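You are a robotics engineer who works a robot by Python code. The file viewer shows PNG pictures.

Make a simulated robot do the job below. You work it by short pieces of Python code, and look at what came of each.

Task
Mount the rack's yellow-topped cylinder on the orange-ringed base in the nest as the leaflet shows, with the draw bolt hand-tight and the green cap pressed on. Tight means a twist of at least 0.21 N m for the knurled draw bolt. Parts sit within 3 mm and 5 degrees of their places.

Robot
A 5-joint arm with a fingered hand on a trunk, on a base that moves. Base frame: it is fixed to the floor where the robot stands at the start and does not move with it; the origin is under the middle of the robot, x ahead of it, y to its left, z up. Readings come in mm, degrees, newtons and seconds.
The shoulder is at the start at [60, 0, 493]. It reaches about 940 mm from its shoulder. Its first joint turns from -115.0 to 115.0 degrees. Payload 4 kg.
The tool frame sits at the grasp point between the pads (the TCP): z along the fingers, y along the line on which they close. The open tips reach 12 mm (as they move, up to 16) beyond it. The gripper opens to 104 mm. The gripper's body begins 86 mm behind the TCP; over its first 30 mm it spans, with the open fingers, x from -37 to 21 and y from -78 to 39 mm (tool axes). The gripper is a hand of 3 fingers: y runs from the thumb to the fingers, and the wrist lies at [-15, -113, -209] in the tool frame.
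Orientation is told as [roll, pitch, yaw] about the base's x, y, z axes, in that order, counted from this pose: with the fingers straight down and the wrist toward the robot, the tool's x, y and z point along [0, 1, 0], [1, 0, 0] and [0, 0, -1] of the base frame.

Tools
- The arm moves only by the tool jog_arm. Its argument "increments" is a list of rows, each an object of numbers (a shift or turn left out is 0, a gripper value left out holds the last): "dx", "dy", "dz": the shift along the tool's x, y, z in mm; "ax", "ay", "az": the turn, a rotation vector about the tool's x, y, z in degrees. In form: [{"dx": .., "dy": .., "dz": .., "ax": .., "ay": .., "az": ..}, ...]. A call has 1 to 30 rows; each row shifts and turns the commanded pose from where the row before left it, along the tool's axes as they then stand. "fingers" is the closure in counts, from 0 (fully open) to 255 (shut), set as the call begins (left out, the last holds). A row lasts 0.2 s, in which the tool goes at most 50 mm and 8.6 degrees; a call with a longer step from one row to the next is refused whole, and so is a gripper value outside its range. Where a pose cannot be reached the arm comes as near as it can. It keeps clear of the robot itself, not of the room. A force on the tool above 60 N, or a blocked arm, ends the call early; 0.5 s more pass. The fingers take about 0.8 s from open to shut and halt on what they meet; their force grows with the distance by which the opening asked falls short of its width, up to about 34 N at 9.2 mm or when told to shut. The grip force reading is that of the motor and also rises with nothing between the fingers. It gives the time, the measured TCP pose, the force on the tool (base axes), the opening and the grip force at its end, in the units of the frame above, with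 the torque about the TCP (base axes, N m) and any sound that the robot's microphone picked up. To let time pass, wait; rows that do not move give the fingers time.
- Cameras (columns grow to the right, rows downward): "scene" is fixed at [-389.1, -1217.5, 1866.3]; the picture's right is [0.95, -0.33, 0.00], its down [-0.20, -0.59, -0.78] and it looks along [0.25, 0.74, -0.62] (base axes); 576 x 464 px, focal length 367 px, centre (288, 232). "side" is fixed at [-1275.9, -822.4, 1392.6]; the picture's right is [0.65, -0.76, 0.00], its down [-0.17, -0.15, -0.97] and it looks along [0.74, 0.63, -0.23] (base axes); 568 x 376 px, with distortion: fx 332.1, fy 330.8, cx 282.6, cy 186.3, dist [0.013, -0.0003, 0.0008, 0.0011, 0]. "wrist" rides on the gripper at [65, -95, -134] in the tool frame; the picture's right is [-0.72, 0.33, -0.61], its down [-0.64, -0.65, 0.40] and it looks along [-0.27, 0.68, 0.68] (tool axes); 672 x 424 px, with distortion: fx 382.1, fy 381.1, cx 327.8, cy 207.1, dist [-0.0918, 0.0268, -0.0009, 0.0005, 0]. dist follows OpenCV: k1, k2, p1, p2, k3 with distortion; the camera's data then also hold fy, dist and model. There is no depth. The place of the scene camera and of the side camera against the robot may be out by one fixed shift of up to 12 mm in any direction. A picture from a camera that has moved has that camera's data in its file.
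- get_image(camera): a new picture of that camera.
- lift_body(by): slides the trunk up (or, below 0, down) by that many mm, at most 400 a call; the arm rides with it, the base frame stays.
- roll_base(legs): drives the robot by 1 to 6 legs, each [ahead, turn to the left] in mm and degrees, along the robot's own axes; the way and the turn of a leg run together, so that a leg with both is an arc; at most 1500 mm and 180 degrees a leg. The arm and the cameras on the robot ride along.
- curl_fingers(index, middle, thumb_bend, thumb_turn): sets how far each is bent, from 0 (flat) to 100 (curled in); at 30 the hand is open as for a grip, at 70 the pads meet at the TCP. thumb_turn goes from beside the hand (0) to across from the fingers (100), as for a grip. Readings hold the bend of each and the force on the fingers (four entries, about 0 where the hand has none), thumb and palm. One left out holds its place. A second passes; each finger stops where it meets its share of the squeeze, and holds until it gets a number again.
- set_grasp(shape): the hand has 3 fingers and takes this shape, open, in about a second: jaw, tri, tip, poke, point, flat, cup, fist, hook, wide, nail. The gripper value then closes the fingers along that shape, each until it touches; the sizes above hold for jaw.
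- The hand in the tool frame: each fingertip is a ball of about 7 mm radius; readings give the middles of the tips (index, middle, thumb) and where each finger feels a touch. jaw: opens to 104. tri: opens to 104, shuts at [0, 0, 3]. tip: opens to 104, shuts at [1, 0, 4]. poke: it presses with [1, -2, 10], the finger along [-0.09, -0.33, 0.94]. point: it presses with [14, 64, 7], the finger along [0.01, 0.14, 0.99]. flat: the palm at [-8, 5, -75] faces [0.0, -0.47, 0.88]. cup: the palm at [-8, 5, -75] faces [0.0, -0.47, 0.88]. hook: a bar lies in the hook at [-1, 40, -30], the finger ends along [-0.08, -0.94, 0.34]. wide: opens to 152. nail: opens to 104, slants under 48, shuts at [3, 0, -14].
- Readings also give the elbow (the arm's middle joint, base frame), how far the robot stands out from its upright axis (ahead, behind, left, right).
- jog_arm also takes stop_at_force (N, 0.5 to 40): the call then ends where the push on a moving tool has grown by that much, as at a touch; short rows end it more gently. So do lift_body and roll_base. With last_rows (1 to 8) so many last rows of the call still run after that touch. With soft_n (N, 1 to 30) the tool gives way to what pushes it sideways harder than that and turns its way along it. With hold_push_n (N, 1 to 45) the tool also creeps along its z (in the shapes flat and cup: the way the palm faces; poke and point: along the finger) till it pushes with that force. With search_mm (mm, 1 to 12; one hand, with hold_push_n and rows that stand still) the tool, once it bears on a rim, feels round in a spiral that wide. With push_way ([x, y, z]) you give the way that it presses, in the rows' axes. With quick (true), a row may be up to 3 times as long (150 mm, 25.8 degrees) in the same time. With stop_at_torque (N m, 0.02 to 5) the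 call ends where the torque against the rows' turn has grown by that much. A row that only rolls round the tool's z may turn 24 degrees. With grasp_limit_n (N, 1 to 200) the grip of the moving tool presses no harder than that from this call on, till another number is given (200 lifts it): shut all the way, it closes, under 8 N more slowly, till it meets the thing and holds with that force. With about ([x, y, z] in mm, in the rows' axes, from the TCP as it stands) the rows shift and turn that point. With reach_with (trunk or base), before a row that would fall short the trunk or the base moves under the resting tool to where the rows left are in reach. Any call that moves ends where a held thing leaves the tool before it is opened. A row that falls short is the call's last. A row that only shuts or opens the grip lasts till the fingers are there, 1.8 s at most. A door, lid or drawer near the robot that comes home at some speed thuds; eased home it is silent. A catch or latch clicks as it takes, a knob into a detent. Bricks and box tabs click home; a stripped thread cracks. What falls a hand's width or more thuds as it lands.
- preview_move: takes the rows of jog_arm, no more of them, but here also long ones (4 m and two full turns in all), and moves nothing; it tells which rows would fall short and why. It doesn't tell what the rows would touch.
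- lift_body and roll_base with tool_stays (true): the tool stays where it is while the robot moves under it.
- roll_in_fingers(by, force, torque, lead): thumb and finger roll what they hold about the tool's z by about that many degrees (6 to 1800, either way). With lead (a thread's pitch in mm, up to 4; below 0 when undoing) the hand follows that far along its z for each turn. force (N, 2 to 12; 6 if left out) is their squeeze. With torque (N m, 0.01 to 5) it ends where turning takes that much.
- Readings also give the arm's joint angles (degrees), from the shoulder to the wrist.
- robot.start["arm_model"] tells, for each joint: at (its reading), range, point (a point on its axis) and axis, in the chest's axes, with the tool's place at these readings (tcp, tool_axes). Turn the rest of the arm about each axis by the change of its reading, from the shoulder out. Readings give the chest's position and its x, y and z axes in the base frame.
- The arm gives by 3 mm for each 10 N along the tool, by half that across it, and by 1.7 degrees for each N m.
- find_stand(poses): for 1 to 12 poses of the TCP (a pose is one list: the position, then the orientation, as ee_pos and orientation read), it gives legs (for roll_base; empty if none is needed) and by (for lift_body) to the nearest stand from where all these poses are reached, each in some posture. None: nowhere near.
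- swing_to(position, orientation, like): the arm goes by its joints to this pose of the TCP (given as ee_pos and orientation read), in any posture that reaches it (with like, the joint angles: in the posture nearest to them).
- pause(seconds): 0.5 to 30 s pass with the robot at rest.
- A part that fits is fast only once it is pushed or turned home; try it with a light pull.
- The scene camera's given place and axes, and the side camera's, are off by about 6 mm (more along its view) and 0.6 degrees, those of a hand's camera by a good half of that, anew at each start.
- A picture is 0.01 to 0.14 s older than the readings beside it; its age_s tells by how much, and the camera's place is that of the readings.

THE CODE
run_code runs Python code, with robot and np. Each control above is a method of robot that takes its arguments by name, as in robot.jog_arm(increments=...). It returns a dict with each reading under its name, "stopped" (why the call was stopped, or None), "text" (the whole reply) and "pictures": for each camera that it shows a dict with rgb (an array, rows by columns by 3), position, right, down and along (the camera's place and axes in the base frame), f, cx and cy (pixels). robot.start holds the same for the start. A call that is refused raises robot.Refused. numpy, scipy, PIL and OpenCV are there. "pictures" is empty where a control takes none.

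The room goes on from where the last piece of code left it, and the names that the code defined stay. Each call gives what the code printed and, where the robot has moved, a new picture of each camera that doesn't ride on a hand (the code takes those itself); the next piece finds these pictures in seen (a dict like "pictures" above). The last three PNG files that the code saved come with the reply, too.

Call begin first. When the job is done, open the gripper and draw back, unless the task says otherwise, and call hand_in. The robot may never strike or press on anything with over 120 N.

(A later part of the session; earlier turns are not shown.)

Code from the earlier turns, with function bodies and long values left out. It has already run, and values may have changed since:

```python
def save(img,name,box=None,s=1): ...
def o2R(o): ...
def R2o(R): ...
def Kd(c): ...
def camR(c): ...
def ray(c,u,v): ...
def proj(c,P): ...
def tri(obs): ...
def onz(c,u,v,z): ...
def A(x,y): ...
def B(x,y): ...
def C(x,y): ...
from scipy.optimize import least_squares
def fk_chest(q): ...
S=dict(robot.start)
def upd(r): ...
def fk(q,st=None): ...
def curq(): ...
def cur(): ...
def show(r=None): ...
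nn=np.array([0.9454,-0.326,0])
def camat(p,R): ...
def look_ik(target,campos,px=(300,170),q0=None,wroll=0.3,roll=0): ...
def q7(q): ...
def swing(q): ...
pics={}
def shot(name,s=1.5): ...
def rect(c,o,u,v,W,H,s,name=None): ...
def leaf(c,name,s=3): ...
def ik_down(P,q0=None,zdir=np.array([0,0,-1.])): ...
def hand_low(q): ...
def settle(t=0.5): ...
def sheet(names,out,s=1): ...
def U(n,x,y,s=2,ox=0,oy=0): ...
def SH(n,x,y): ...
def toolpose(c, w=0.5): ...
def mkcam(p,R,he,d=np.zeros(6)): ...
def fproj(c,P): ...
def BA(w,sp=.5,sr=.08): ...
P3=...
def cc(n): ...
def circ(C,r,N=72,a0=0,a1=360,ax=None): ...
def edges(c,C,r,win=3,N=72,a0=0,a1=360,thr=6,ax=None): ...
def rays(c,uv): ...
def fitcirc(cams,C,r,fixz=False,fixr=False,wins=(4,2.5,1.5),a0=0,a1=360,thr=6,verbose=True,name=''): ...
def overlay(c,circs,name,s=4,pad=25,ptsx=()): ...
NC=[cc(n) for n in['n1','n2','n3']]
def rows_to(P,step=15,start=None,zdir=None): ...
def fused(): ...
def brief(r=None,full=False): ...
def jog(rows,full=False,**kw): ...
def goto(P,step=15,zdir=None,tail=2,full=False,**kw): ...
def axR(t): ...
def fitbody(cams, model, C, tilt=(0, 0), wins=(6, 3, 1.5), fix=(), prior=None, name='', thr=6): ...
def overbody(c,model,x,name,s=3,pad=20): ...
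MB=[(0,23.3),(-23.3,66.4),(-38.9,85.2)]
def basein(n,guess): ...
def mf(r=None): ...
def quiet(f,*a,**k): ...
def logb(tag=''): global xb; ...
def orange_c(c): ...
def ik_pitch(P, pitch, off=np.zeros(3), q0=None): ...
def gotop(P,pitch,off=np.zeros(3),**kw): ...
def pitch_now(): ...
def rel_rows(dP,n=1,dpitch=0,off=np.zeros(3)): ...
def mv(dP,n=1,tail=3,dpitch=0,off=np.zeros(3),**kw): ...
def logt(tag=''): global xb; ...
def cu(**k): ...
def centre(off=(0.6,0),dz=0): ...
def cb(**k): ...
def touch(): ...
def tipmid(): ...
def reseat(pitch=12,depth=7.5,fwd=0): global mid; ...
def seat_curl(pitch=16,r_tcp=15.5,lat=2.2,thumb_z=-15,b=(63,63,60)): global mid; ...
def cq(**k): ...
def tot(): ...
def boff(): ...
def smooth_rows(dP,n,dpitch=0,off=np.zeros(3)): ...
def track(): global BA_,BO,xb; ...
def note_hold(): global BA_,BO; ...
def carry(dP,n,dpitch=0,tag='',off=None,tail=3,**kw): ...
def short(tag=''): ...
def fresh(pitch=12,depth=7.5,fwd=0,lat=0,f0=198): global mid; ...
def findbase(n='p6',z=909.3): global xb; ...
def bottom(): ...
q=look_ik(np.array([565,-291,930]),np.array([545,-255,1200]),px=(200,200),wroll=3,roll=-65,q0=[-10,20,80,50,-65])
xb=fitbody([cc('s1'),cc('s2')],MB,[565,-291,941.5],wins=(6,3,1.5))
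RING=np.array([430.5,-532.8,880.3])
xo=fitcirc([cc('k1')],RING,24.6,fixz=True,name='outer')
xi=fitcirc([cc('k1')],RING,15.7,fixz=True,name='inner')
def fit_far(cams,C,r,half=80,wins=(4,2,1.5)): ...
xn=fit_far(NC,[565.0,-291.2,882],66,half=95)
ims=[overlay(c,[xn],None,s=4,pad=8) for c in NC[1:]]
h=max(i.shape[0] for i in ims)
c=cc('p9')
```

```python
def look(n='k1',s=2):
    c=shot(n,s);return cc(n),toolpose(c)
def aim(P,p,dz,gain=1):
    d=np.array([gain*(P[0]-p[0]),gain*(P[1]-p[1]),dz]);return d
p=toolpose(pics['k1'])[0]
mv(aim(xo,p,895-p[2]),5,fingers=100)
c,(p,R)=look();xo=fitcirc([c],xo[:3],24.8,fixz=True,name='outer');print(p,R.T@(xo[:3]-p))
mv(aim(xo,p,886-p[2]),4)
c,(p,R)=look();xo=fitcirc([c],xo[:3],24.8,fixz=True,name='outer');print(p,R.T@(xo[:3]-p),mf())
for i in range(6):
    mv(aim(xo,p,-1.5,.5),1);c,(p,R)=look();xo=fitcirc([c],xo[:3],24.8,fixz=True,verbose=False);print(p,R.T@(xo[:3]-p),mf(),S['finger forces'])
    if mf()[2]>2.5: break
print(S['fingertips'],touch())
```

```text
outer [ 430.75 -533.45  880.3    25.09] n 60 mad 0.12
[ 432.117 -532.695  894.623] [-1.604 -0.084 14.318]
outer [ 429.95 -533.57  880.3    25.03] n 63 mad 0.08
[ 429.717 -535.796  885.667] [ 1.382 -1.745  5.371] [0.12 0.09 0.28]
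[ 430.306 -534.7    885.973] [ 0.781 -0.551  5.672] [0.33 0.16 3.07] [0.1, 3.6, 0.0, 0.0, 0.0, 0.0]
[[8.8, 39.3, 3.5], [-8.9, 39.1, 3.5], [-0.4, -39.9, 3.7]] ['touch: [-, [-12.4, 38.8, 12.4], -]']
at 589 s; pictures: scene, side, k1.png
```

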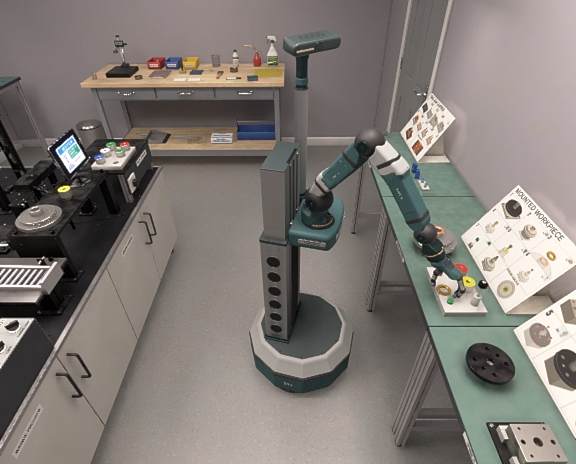

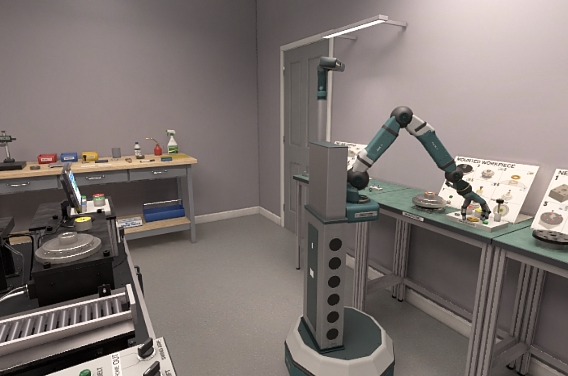

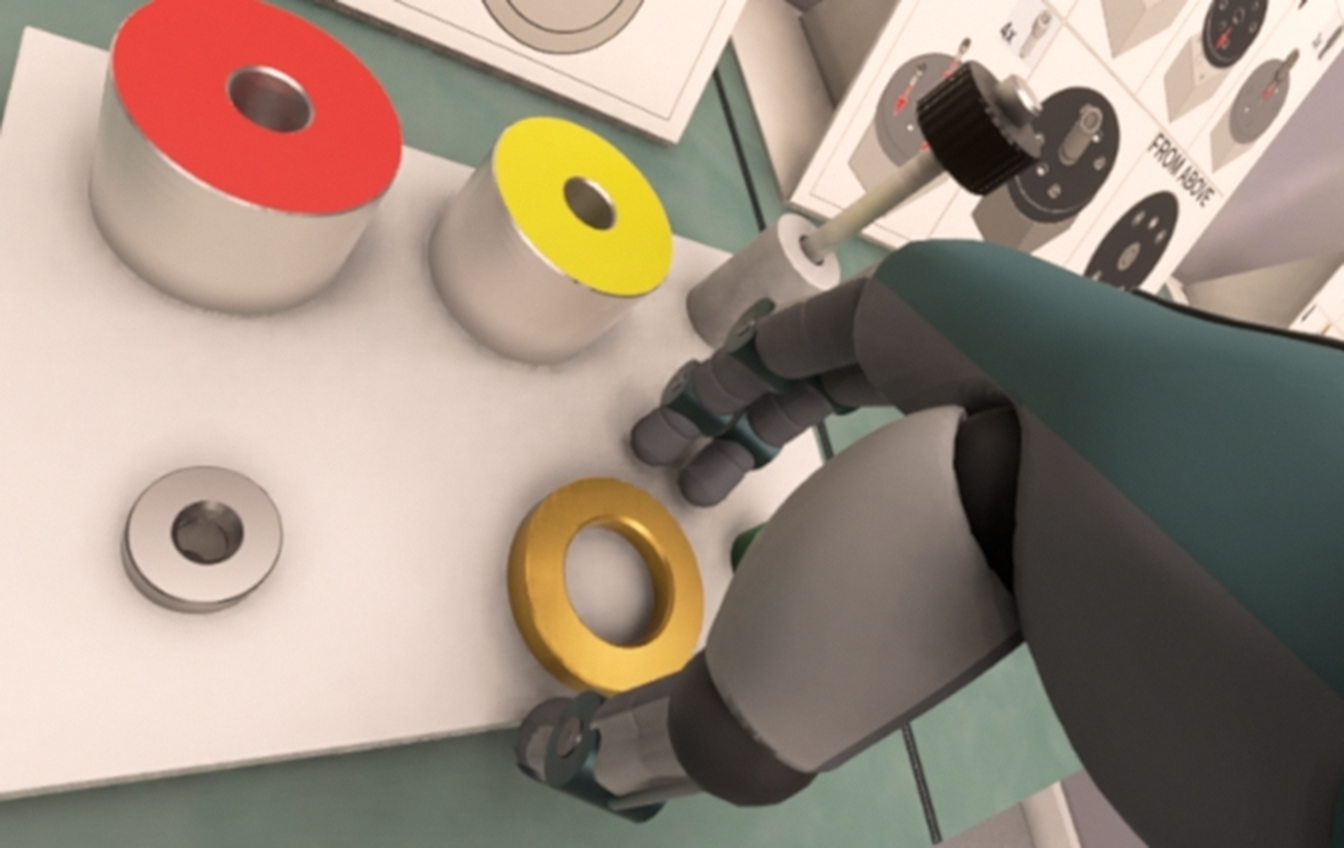

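```python
MR=[(0,24.8),(0,15.5)]
xr=np.r_[xo[:3],0,0]
def logr(tag='',free=False,wins=(6,3,1.5)):
    global xr
    c,(p,R)=look();xr=quiet(fitbody,[c],MR,xr[:3],xr[3:],wins=wins,prior=[.01,.01,.01,.3,.3] if free else [.01,.01,.01,100,100])
    print(tag,S['stopped'],'F',mf().round(1),'ring',xr.round(1),'in tool',(R.T@(xr[:3]-p)).round(1),'tips',S['fingertips'],'ff',S['finger forces'][:2],S['finger forces'][4],'gap',S['finger_gap']);return p,R
p,R=logr()
mv([0,0,-1],1,fingers=116);p,R=logr('116')
for i in range(4):
    if mf()[2]>7: break
    mv(aim(xr,p,-1.5,.5),1);p,R=logr('press');print(touch())
```

```text
None F [0.3 0.2 3.1] ring [ 430.7 -533.7  880.8    0.    -0. ] in tool [ 0.8 -0.7  5.2] tips [[8.8, 39.3, 3.5], [-8.9, 39.1, 3.5], [-0.4, -39.9, 3.7]] ff [0.1, 3.6] 0.0 gap 62.4
116 None F [-0.4  0.6  3.6] ring [ 433.1 -536.7  881.1    0.    -0. ] in tool [1.2 3.5 4.5] tips [[8.8, 35.4, 4.0], [-9.6, 35.1, 4.2], [0.5, -38.0, 3.1]] ff [0.1, 5.0] 0.0 gap 58.3
press None F [-1.3  1.7  7.1] ring [ 432.3 -536.4  880.3    0.    -0. ] in tool [1.  2.2 5. ] tips [[8.8, 34.7, 4.1], [-9.1, 36.5, 4.2], [0.7, -37.2, 2.8]] ff [1.4, 7.0] 0.1 gap 57.2
['touch: [[12.7, 37.4, 12.5], [-12.3, 35.9, 11.9], -]']
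at 592 s; pictures: scene, side, k1.png
```

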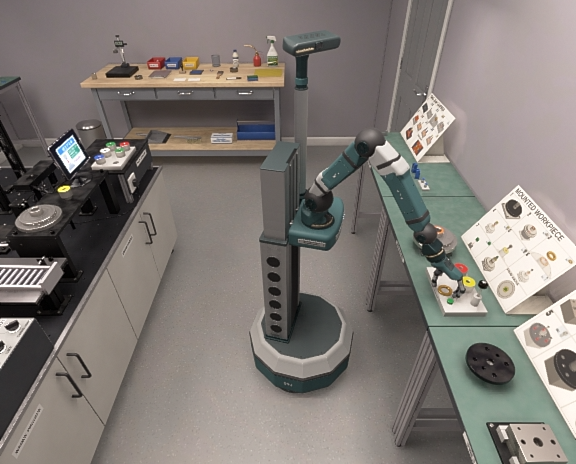

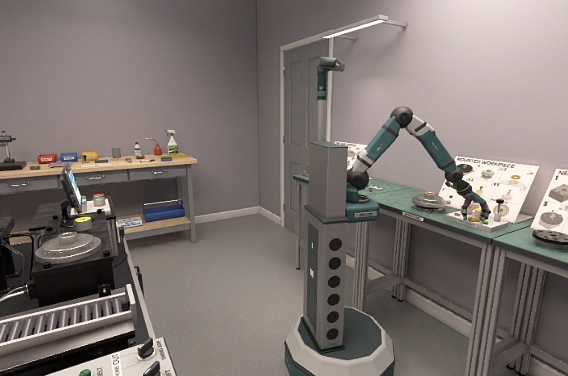

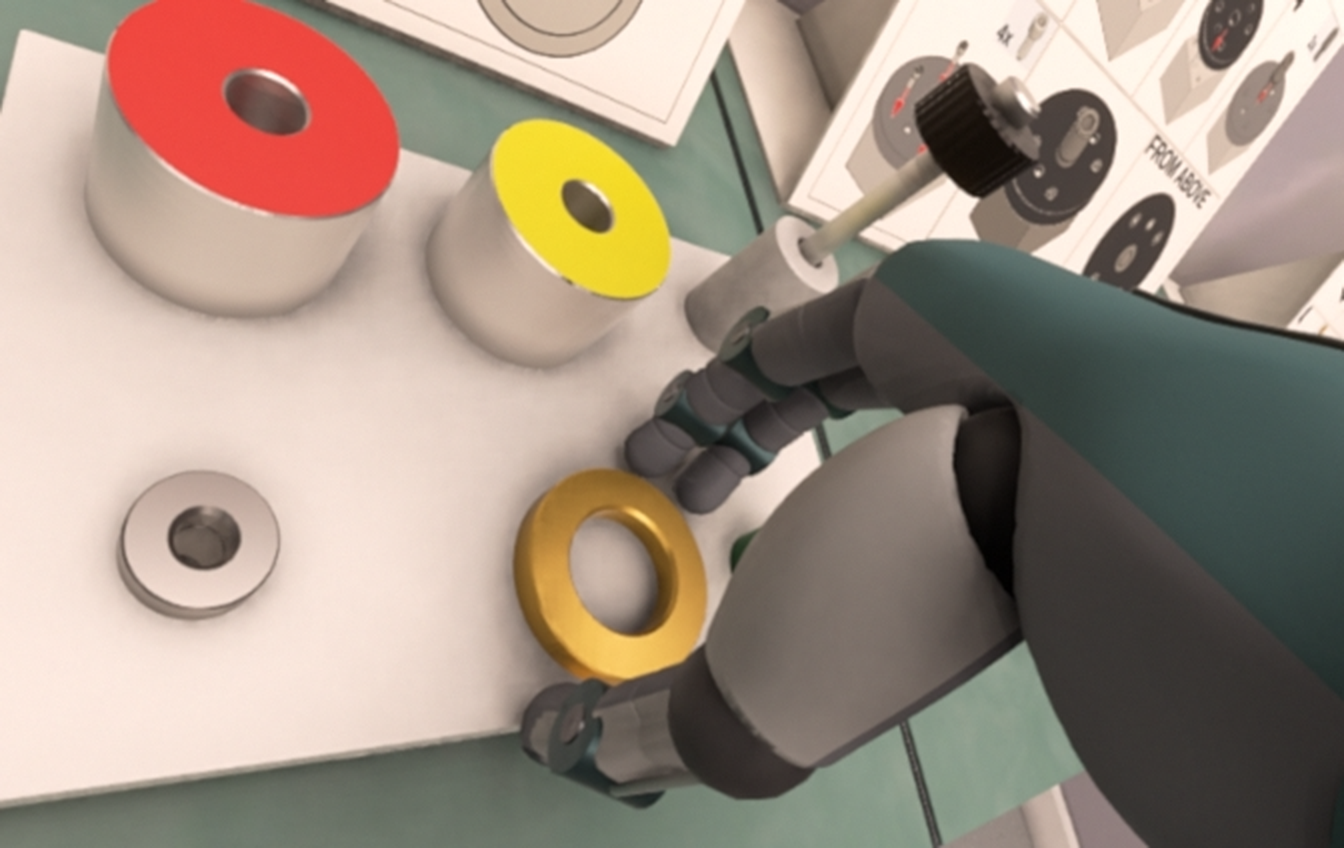

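```python
p,R=cur();fw=np.array([R[0,1],R[1,1],0]);fw/=np.linalg.norm(fw)
mv([0,0,2],1)
mv(-fw*11,5);p,R=logr('back',wins=(9,6,3,1.5))
mv([0,0,0],3,dpitch=3.5,off=[0,35,12]);p,R=logr('pitch')
for i in range(4):
    if mf()[2]>6: break
    mv([0,0,-1.3],1);p,R=logr('press');print(touch())
```

```text
back None F [-0.4 -0.6  4.1] ring [ 432.1 -537.2  881.3    0.    -0. ] in tool [-1.1 13.8  4.1] tips [[8.4, 36.0, 4.1], [-9.3, 35.2, 4.0], [0.7, -37.2, 2.8]] ff [0.4, 3.5] 0.1 gap 56.7
pitch None F [-0.   0.6  2.7] ring [ 433.  -537.7  880.5    0.    -0. ] in tool [-1.1 14.8  3.9] tips [[7.6, 35.4, 4.3], [-8.6, 35.7, 4.0], [0.7, -37.2, 2.8]] ff [0.1, 2.9] 0.0 gap 56.6
press None F [-0.5  0.8  6.4] ring [ 432.2 -537.9  880.6    0.    -0. ] in tool [-1.  15.1  3.4] tips [[7.6, 35.4, 4.3], [-7.0, 36.7, 3.0], [0.7, -37.2, 2.8]] ff [0.3, 4.9] 0.0 gap 57.1
['touch: [-, [-11.8, 35.0, 12.1], -]']
at 597 s; pictures: scene, side, k1.png
```

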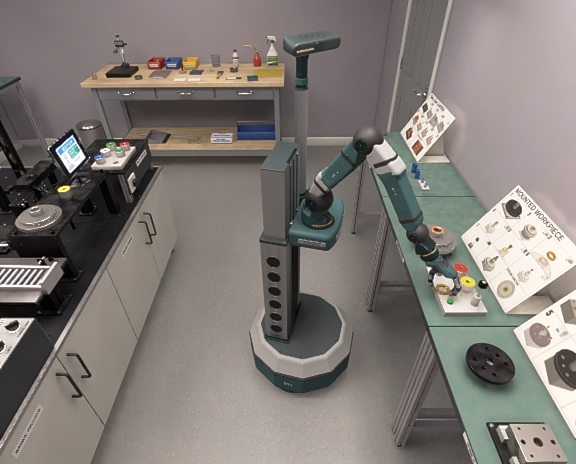

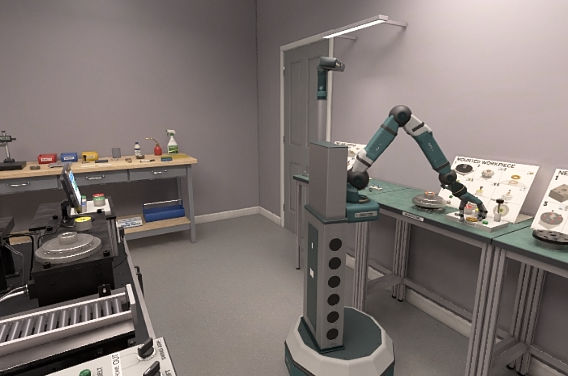

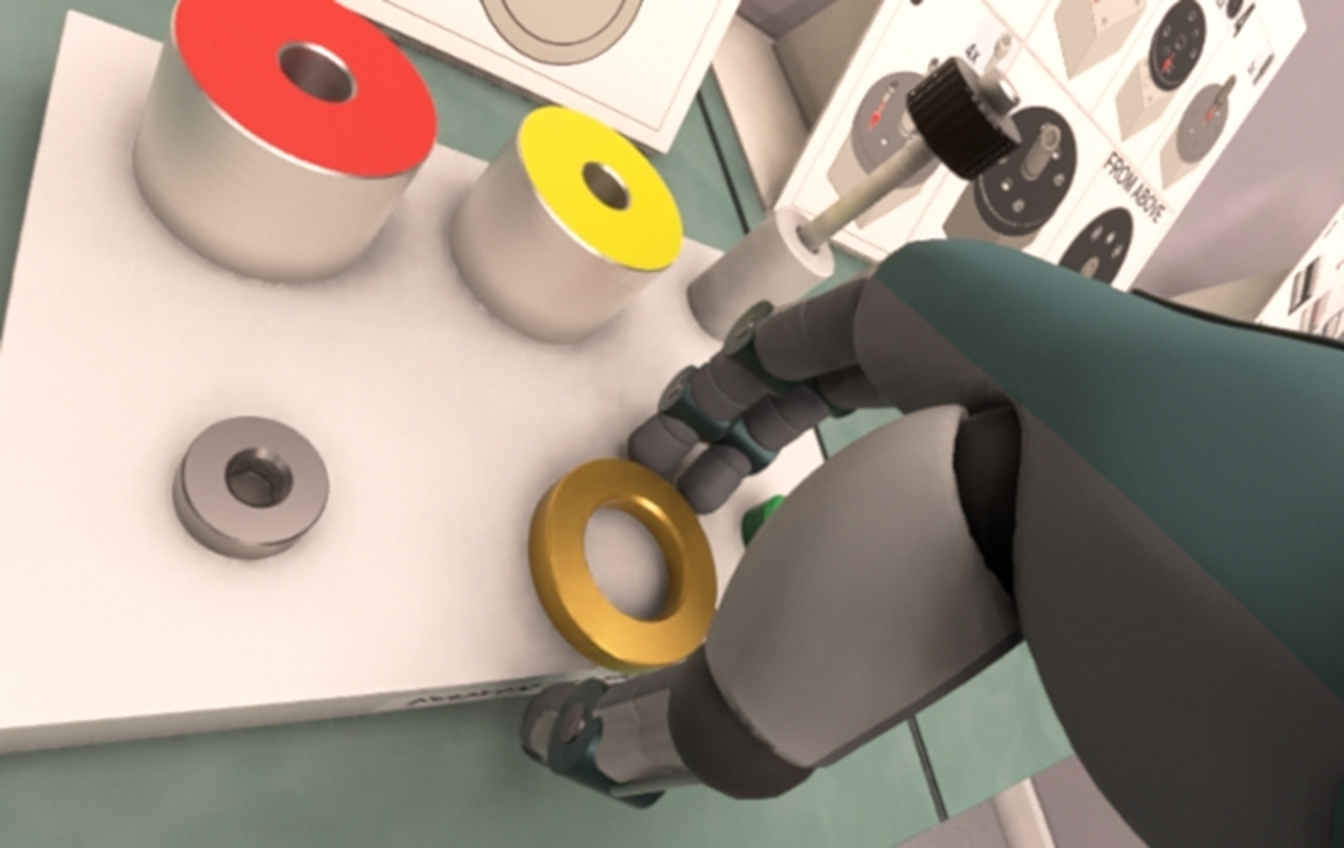

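```python
def score(c,model,x,win=1.5):
    A=axR(x[3:]);n=0
    for m in model:
        P=x[:3]+A[:,2]*m[0];e=edges(c,P,m[1],win,ax=A,thr=10)
        if len(e)==0: continue
        W=rays(c,e)@A;o=(c['position']-P)@A;Q=o+W*(-o[2]/W[:,2])[:,None]
        n+=(np.abs(np.linalg.norm(Q[:,:2],axis=1)-m[1])<.3).sum()
    return n
def multifit(c,model,x0,span=8,step=4,prior=[.01,.01,.3,100,100],wins=(5,3,1.5)):
    best=None
    for dx in np.arange(-span,span+.1,step):
        for dy in np.arange(-span,span+.1,step):
            try: x=quiet(fitbody,[c],model,np.array(x0[:3])+[dx,dy,0],x0[3:],wins=wins,prior=prior)
            except Exception: continue
            s=score(c,model,x)
            if best is None or s>best[0]: best=(s,x)
    return best
c=cc('k1');p,R=toolpose(pics['k1'])
s,xr=multifit(c,MR,np.r_[p+R@[0,5,4.5],0,0],span=4);print(s,xr,R.T@(xr[:3]-p))
overbody(c,MR,xr,'o1.png',s=6)
print(xr[:3]@nn, (p+R@np.array(S['fingertips'][2]))@nn, (p+np.array(S['fingertips'])@R.T)[:,2])
```

```text
84 [ 428.208 -529.152  880.685    0.      -0.   ] [0.396 5.694 2.703]
577.33190580839 543.9841971531014 [881.239 882.611 877.499]
at 597 s; pictures: o1.png
```

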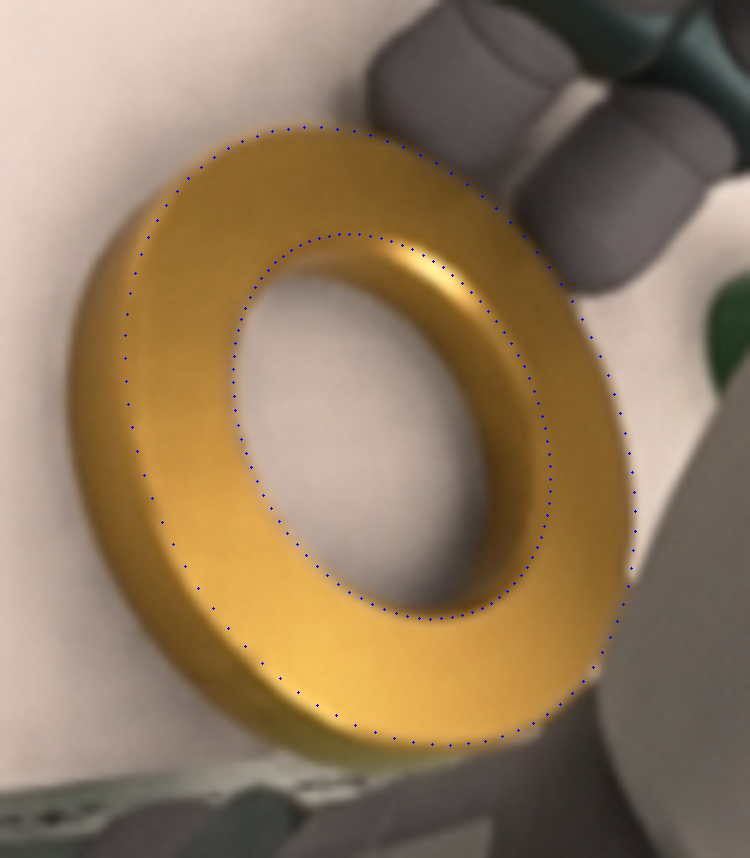

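```python
def logr(tag='',guess=None,span=4,tilt=False):
    global xr
    c,(p,R)=look();g=np.r_[p+R@np.array(guess),xr[3:]] if guess is not None else xr
    s,xr=multifit(c,MR,g,span=span,prior=[.01,.01,.1,.15,.15] if tilt else [.01,.01,.3,100,100])
    print(tag,S['stopped'],'F',mf().round(1),'score',s,'ring',xr.round(1),'in tool',(R.T@(xr[:3]-p)).round(1),'tips',S['fingertips'],'ff',S['finger forces'][:2],S['finger forces'][4],'gap',S['finger_gap']);return p,R
mv([0,0,-.5],1,tail=8,fingers=255,grasp_limit_n=6);p,R=logr('closed',[0,0,3]);print(touch())
mv([0,0,7],5);p,R=logr('lift',[0,0,3],tilt=True);print(touch())
overbody(cc('k1'),MR,xr,'o1.png',s=6)
```

```text
closed None F [ 0.4 -1.9  7.7] score 72 ring [ 425.5 -524.4  880.7    0.    -0. ] in tool [-0.  -1.2  2.8] tips [[9.3, 27.6, 3.8], [-9.0, 25.7, 4.1], [0.7, -32.9, 3.5]] ff [8.4, 5.3] 5.5 gap 43.1
['touch: [[11.0, 25.6, 8.6], [-9.7, 23.5, 8.5], [0.9, -27.2, 3.1]]']
lift None F [-0.  0. -1.] score 76 ring [ 424.3 -524.5  884.3    0.4   -1.9] in tool [-0.3 -1.5  3.4] tips [[9.3, 26.1, 4.5], [-9.0, 25.7, 4.1], [0.7, -32.9, 3.5]] ff [3.5, 3.0] 6.2 gap 42.7
['touch: [[8.2, 20.2, 4.3], [-6.5, 20.8, 3.4], [0.8, -27.3, 3.2]]']
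at 601 s; pictures: scene, side, k1.png, o1.png
```

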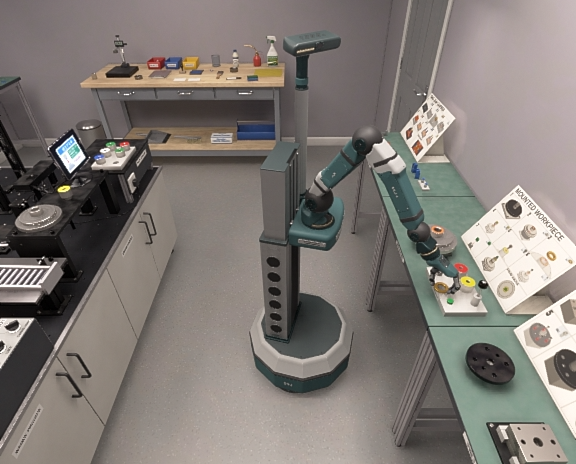

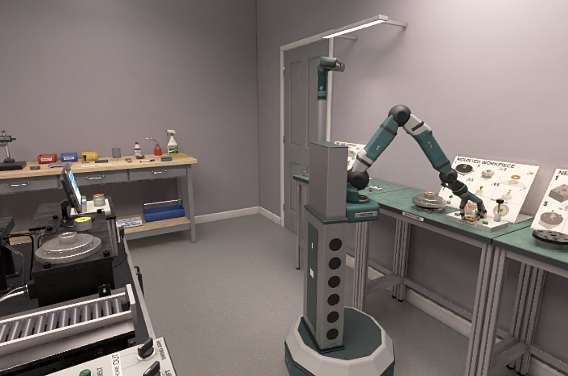

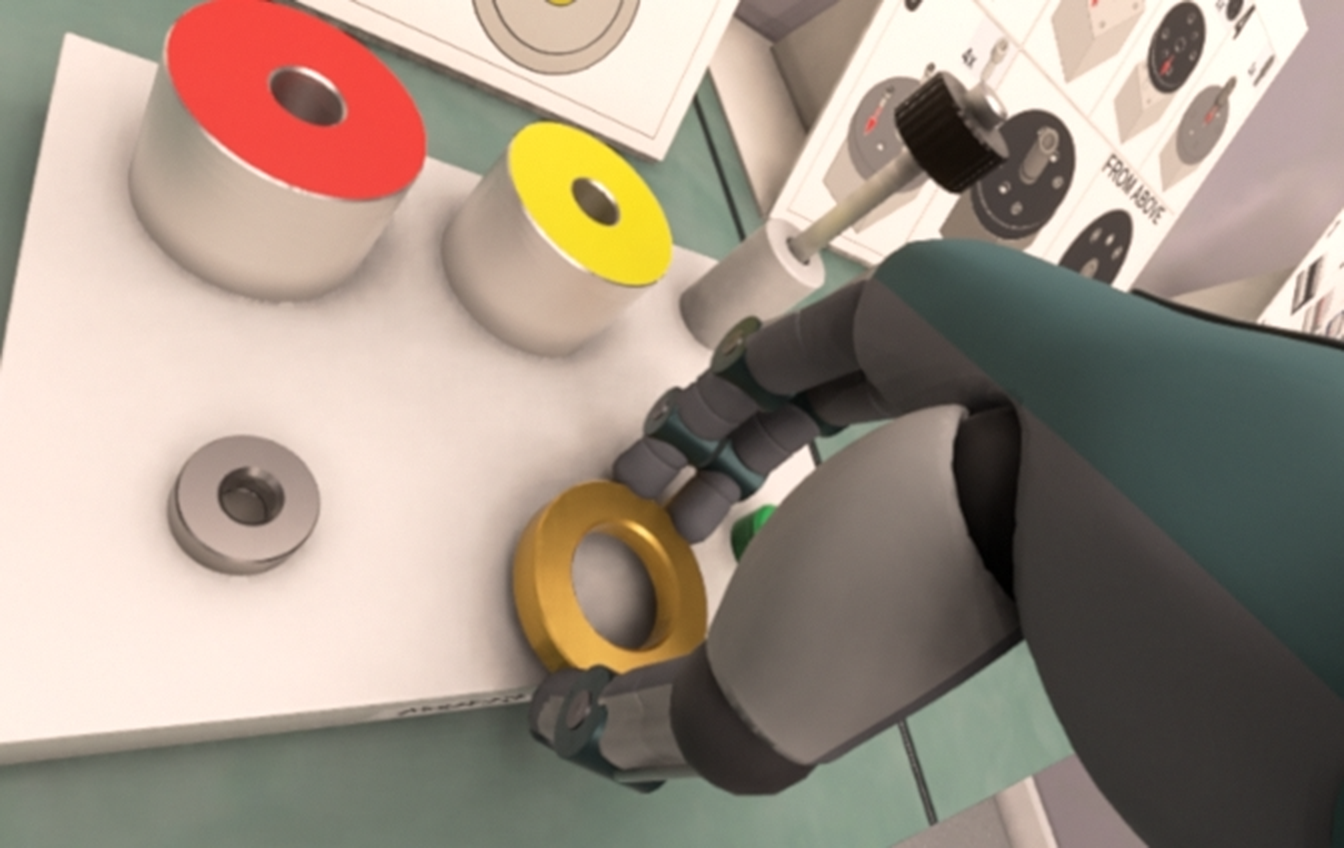

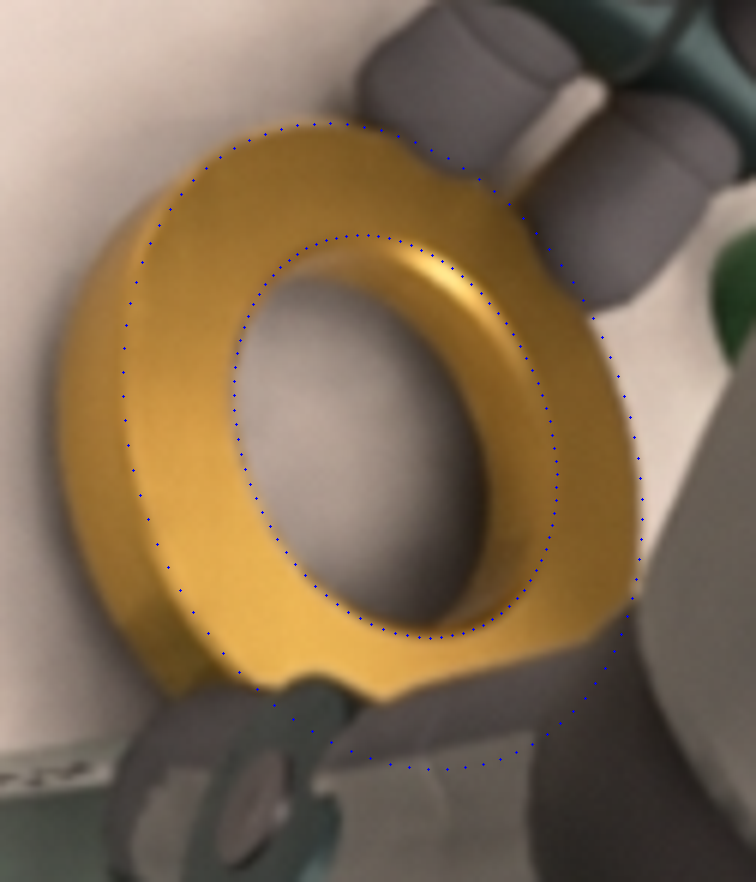

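```python
def ringhold():
    p,R=toolpose(pics['k1']);return R.T@(xr[:3]-p)
mv([0,0,5],2);p,R=logr('up',ringhold(),span=0,tilt=True)
settle(4);p,R=logr('wait',ringhold(),span=0,tilt=True)
h=ringhold()
upd(robot.jog_arm(increments=[dict(dz=-8),dict(dz=8),dict(dz=-8),dict(dz=8),{},{},{}]));p,R=logr('shake',h,span=0,tilt=True)
```

```text
up None F [-0.2  0.3 -0.6] score 72 ring [ 425.8 -523.9  889.6    1.3   -1.7] in tool [-0.2 -1.6  3.3] tips [[9.3, 26.1, 4.5], [-9.0, 25.7, 4.1], [0.7, -32.9, 3.5]] ff [3.6, 2.6] 6.3 gap 42.6
wait None F [-0.  -0.2 -0.8] score 84 ring [ 425.9 -524.   889.3    1.3   -2.3] in tool [-0.2 -1.5  3.5] tips [[9.3, 26.1, 4.5], [-7.2, 26.1, 4.4], [0.7, -32.9, 3.5]] ff [3.8, 2.6] 6.3 gap 42.6
shake None F [ 0.   0.2 -0.9] score 76 ring [ 425.3 -522.9  887.8    1.2   -2.6] in tool [-0.1 -1.5  3.3] tips [[9.3, 26.1, 4.5], [-7.2, 26.1, 4.4], [0.7, -32.9, 3.5]] ff [3.6, 2.7] 6.3 gap 42.6
at 608 s; pictures: scene, side, k1.png
```

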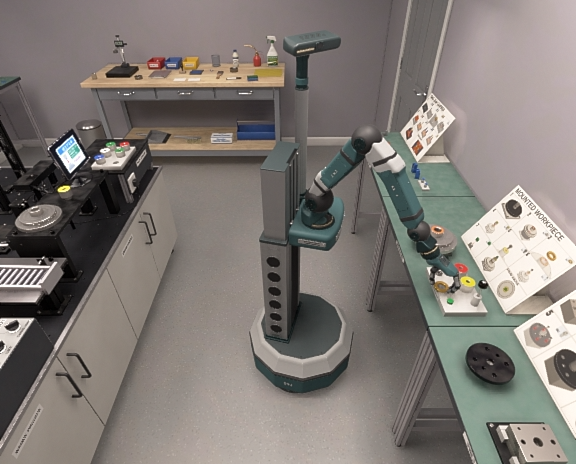

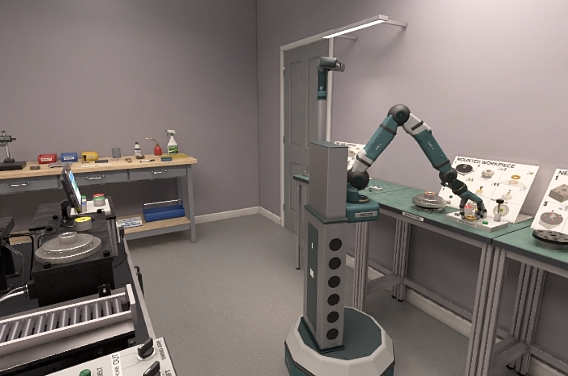

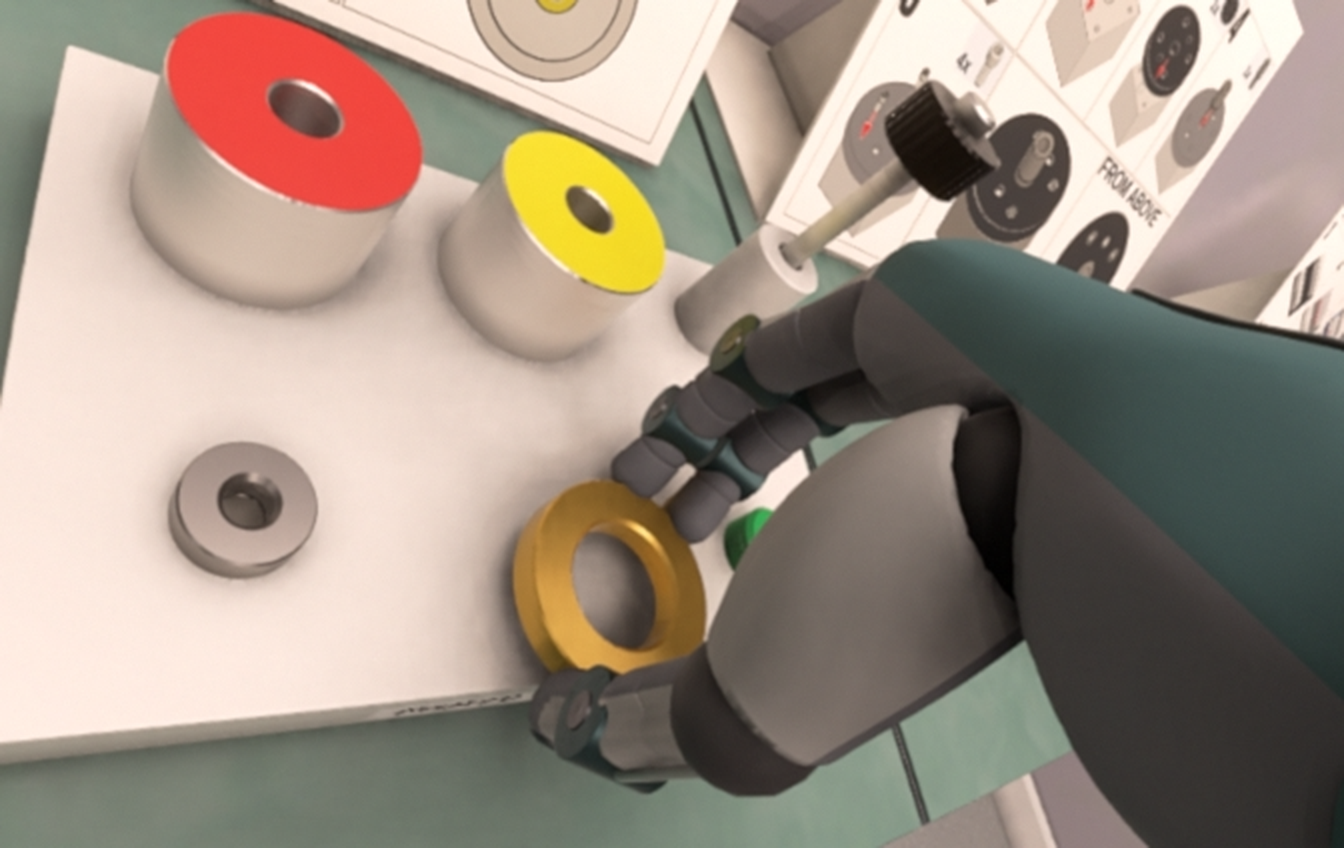

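```python
def glide(dP,n,dpitch=0,off=np.zeros(3),tail=3,**kw):
    r=upd(robot.jog_arm(increments=smooth_rows(dP,n,dpitch,off)+[{}]*tail,**kw))
    if r['stopped']: print('STOP',r['stopped'])
    return r
h=ringhold();BT=np.array([564.0,-291.0,943.3])
glide([10,25,968-xr[2]],10,tail=0)
p,R=fused();glide(np.r_[BT[:2],968]-(p+R@h),20,off=h)
p,R=logr('over',h,span=0,tilt=True)
MB2=MB[1:]
def logbase(model=MB2):
    global xb
    xb=quiet(fitbody,[cc('k1')],model,BT,(0,0),wins=(5,3,1.5),prior=[.01,.01,.01,100,100]);print('   base',xb.round(2));return xb
logbase()
```

```text
over None F [ 0.2  0.4 -1.1] score 65 ring [ 563.8 -289.5  970.2    3.2    0.4] in tool [ 0.6 -2.2  2.2] tips [[9.3, 26.1, 4.5], [-9.2, 26.2, 4.1], [0.7, -32.9, 3.5]] ff [3.7, 2.5] 6.3 gap 42.6
   base [ 563.09 -290.3   943.77   -0.     -0.  ]
at 615 s; pictures: scene, side, k1.png
```

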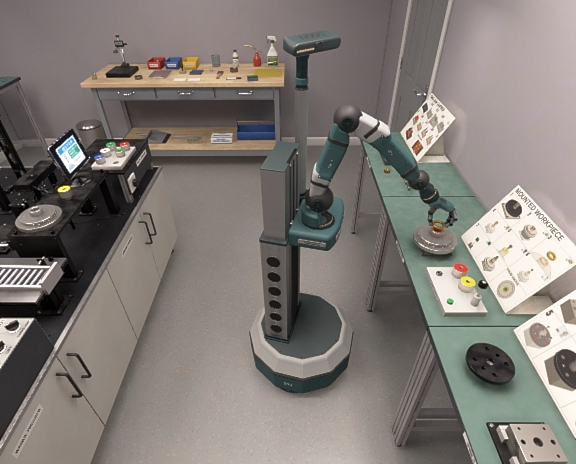

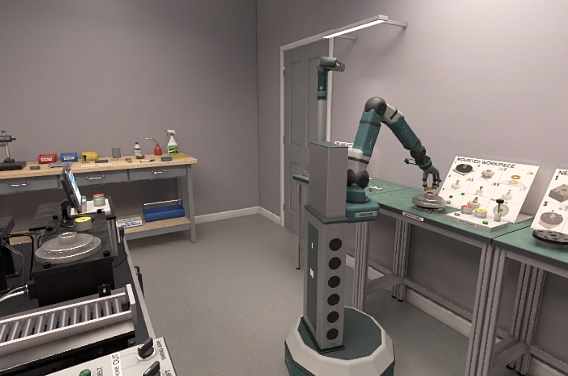

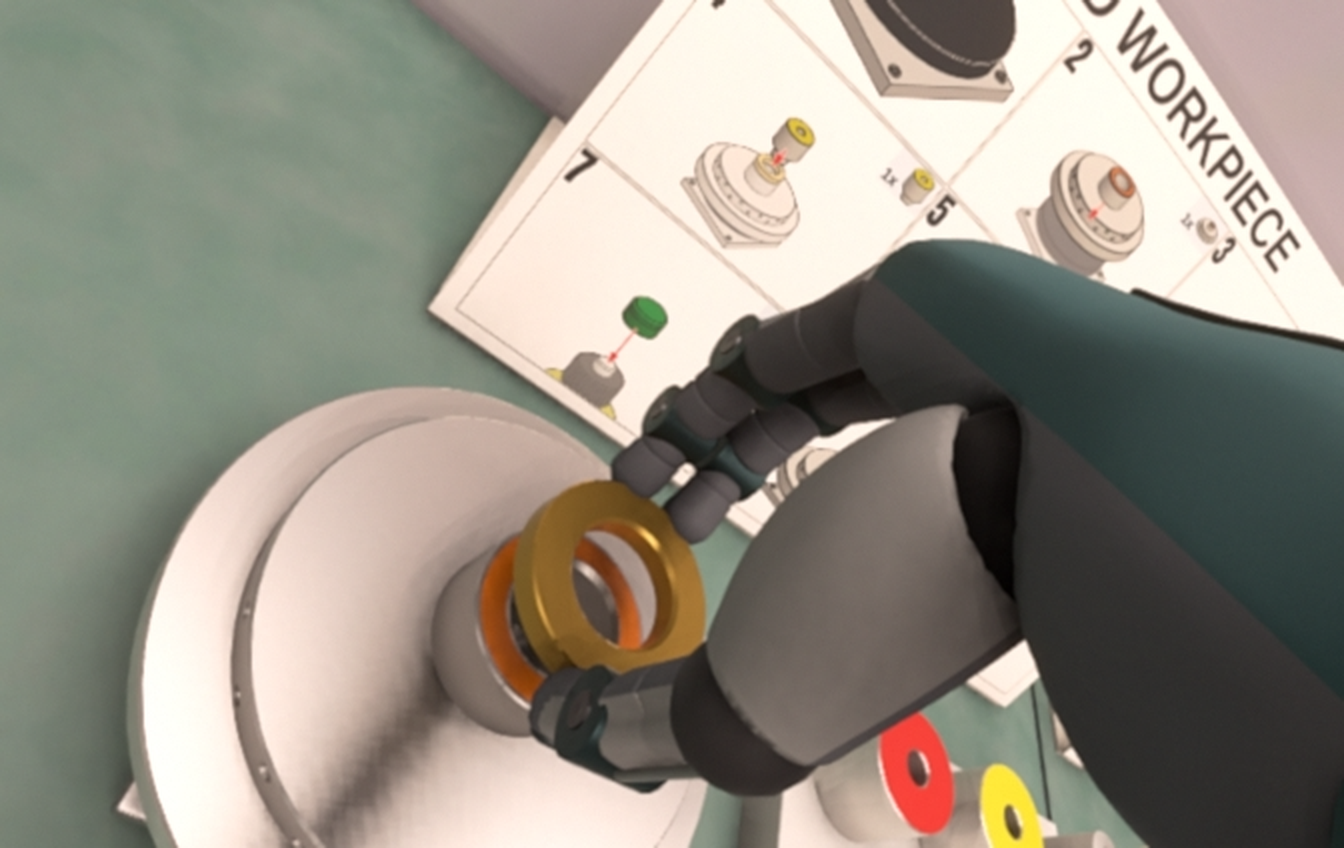

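```python
h=np.array([-.15,-1.55,3.3])
def rel_to_base(h):
    c,(p,R)=look();quiet(logbase);d=xb[:3]-(p+R@h);print('   offset',d.round(2),'F',mf().round(1),S['finger forces']);return d
d=rel_to_base(h)
for tz in (16,12,10):
    mv([d[0],d[1],d[2]+tz],3);d=rel_to_base(h)
```

```text
offset [ -0.97   0.18 -25.37] F [ 0.2  0.4 -1.1] [3.7, 2.5, 0.0, 0.0, 6.3, 0.0]
   offset [  0.37  -0.35 -15.84] F [ 0.3 -0.1 -0.9] [3.6, 2.7, 0.1, 0.0, 6.1, 0.0]
   offset [  0.47   0.67 -11.43] F [-0.2 -0.3 -0.9] [3.6, 2.6, 0.0, 0.1, 6.2, 0.1]
   offset [ -0.1   -0.36 -10.74] F [ 0.1 -0.2 -0.9] [3.7, 2.5, 0.1, 0.0, 6.3, 0.0]
at 619 s; pictures: scene, side, k1.png
```

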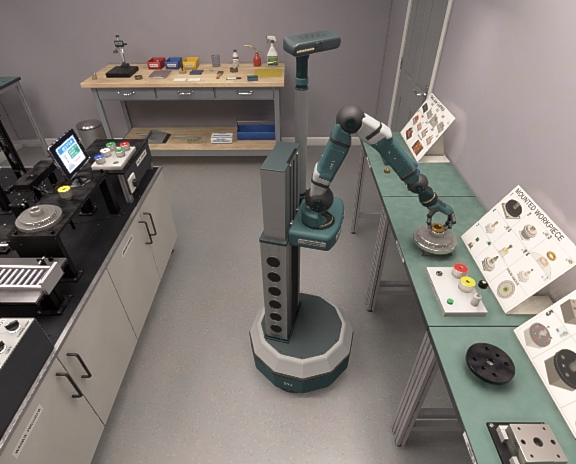

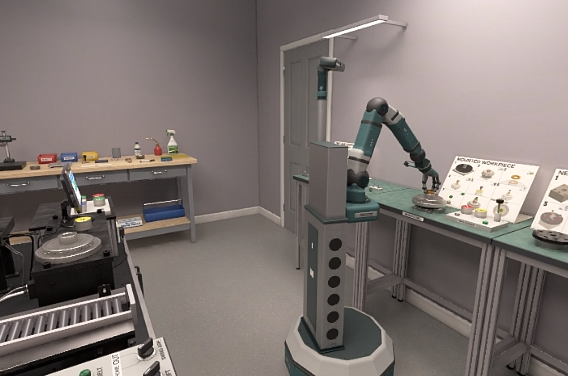

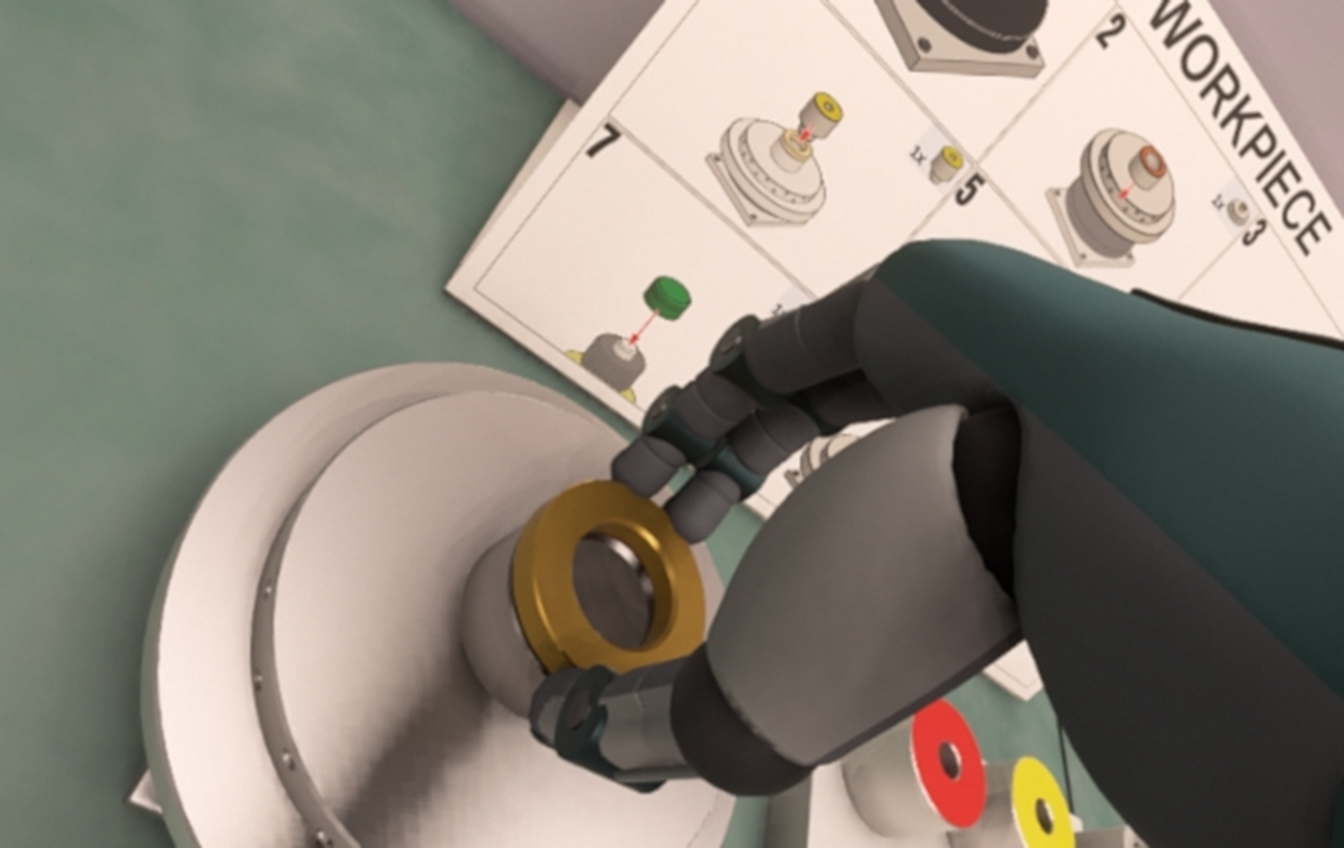

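```python
for i in range(6):
    mv([.5*d[0],.5*d[1],-1.2],1);d=rel_to_base(h)
    if mf()[2]>.6: break
mv([0,0,0],1,tail=5,fingers=105);print(S['finger_gap'],S['finger forces'])
p,R=logr('released',h,span=0)
mv([0,0,30],5);p,R=logr('above',span=0);logbase()
```

```text
offset [-0.15 -0.39 -9.39] F [ 0.  -0.  -0.9] [3.7, 2.6, 0.0, 0.0, 6.2, 0.0]
   offset [-0.35 -0.32 -7.97] F [ 0.2 -0.4 -0.8] [3.8, 2.6, 0.0, 0.0, 6.2, 0.1]
   offset [-0.4  -0.34 -6.6 ] F [-0.1 -0.2 -1. ] [3.7, 2.6, 0.0, 0.0, 6.1, 0.0]
   offset [ 0.31 -0.6  -5.53] F [ 0.5  0.  -0.1] [3.7, 3.2, 0.0, 0.0, 6.2, 0.0]
   offset [ 0.58  0.27 -4.77] F [0.  0.3 1. ] [3.8, 2.8, 0.0, 0.0, 6.3, 0.1]
61.4 [0.0, 0.0, 0.1, 0.1, 0.1, 0.0]
released None F [0.  0.1 0.5] score 55 ring [ 563.6 -292.4  945.8    3.2    0.4] in tool [-1.1 -0.9  4.6] tips [[8.8, 38.3, 3.8], [-7.8, 38.1, 4.0], [0.1, -39.5, 3.0]] ff [0.0, 0.0] 0.1 gap 61.4
above None F [-0.2  0.1  0.2] score 45 ring [ 561.8 -289.   951.7    3.2    0.4] in tool [ 2.  -7.1 28.6] tips [[8.8, 38.3, 3.8], [-7.8, 38.1, 4.0], [0.1, -39.5, 3.0]] ff [0.1, 0.0] 0.1 gap 61.4
   base [ 564.2  -291.64  942.59   -0.     -0.  ]
at 627 s; pictures: scene, side, k1.png
```

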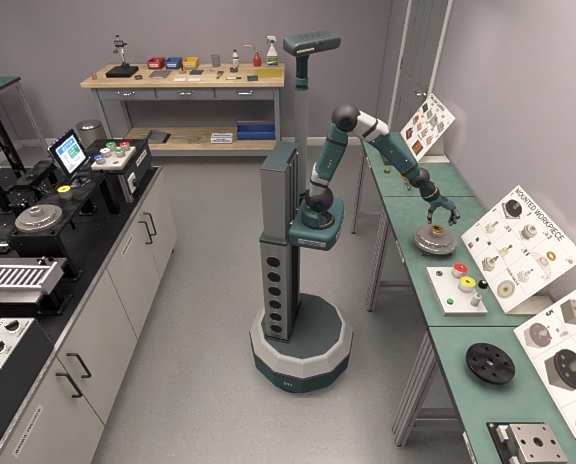

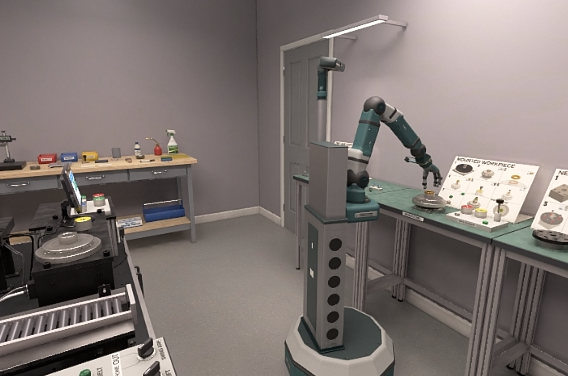

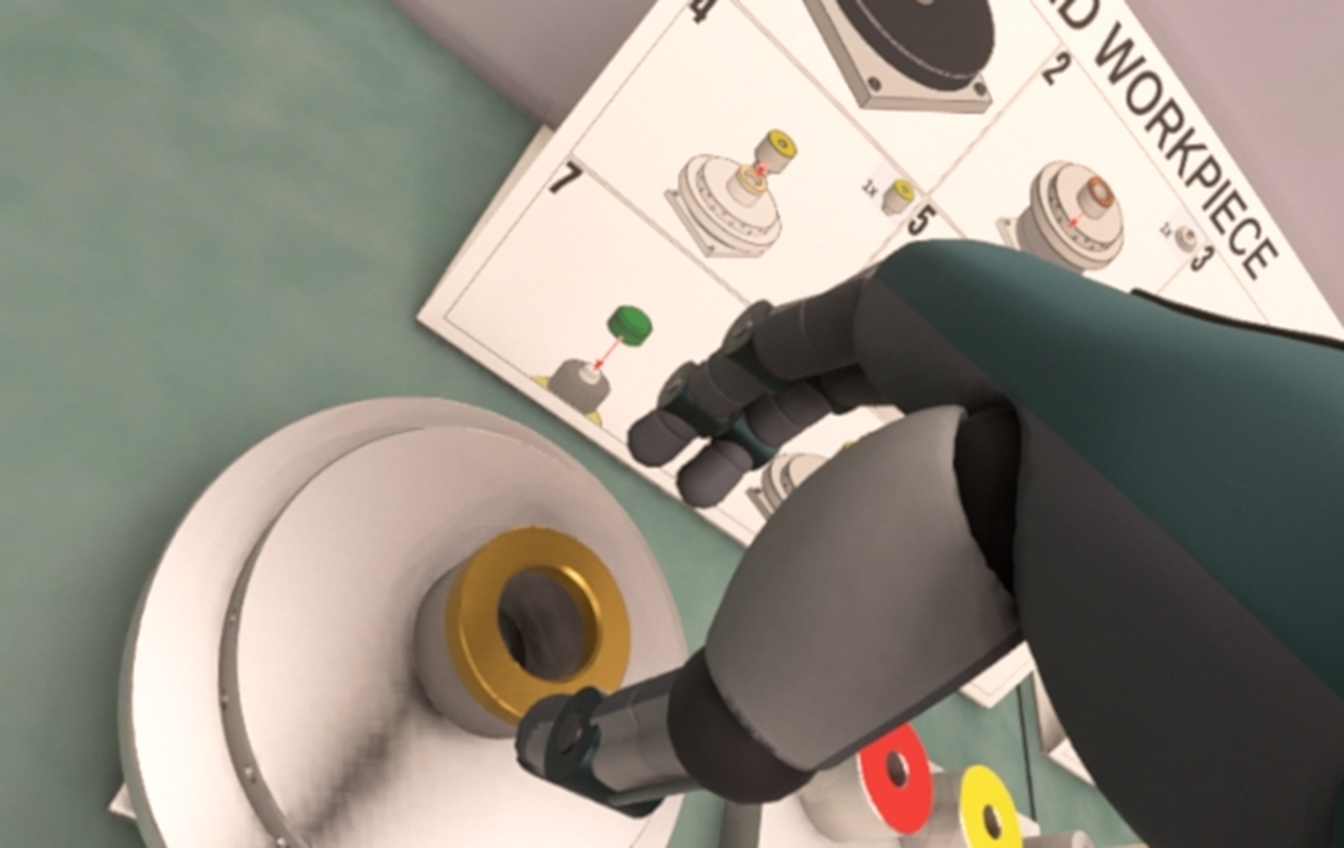

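```python
mv([0,0,50],5)
def topview(name,target=(564.3,-291.2,950),h=1200):
    q=look_ik(np.array(target,float),np.array([target[0]-3,target[1]+3,h]),px=(200,200),wroll=.5,roll=-65,q0=[-10,20,80,50,-65]);assert hand_low(q)[0]>target[2]+25,hand_low(q)
    print(camat(*fk(q))['position'],hand_low(q));quiet(swing,q);settle();shot(name,2);return cc(name)
c=topview('s3')
xb=fitbody([c],MB2,BT,wins=(5,3,1.5),prior=[.01,.01,.01,100,100])
xr=fitbody([c],MR,[*xb[:2],xb[2]+8],wins=(5,3,1.5),prior=[.01,.01,100,100,100])
xo=fitcirc([c],xr[:3],24.8,fixz=True);xi=fitcirc([c],xr[:3],15.5,fixz=True)
overlay(c,[[*xb[:2],xb[2]+8,24.8],[*xb[:2],xb[2]+8,15.5]],'o1.png',s=10,pad=10);
```

```text
[ 566.63  -276.415 1199.257] (np.float64(981.9083057868127), np.float64(97.00200650010454))
 [ 564.4  -291.84  944.58   -0.     -0.  ] n 130 mad 0.12
 [ 562.92 -289.42  952.58   -0.      0.  ] n 141 mad 0.25
 [ 562.98 -289.5   952.58   24.96] n 68 mad 0.04
 [ 562.85 -289.36  952.58   15.14] n 72 mad 0.04
at 631 s; pictures: scene, side, s3.png, o1.png
```

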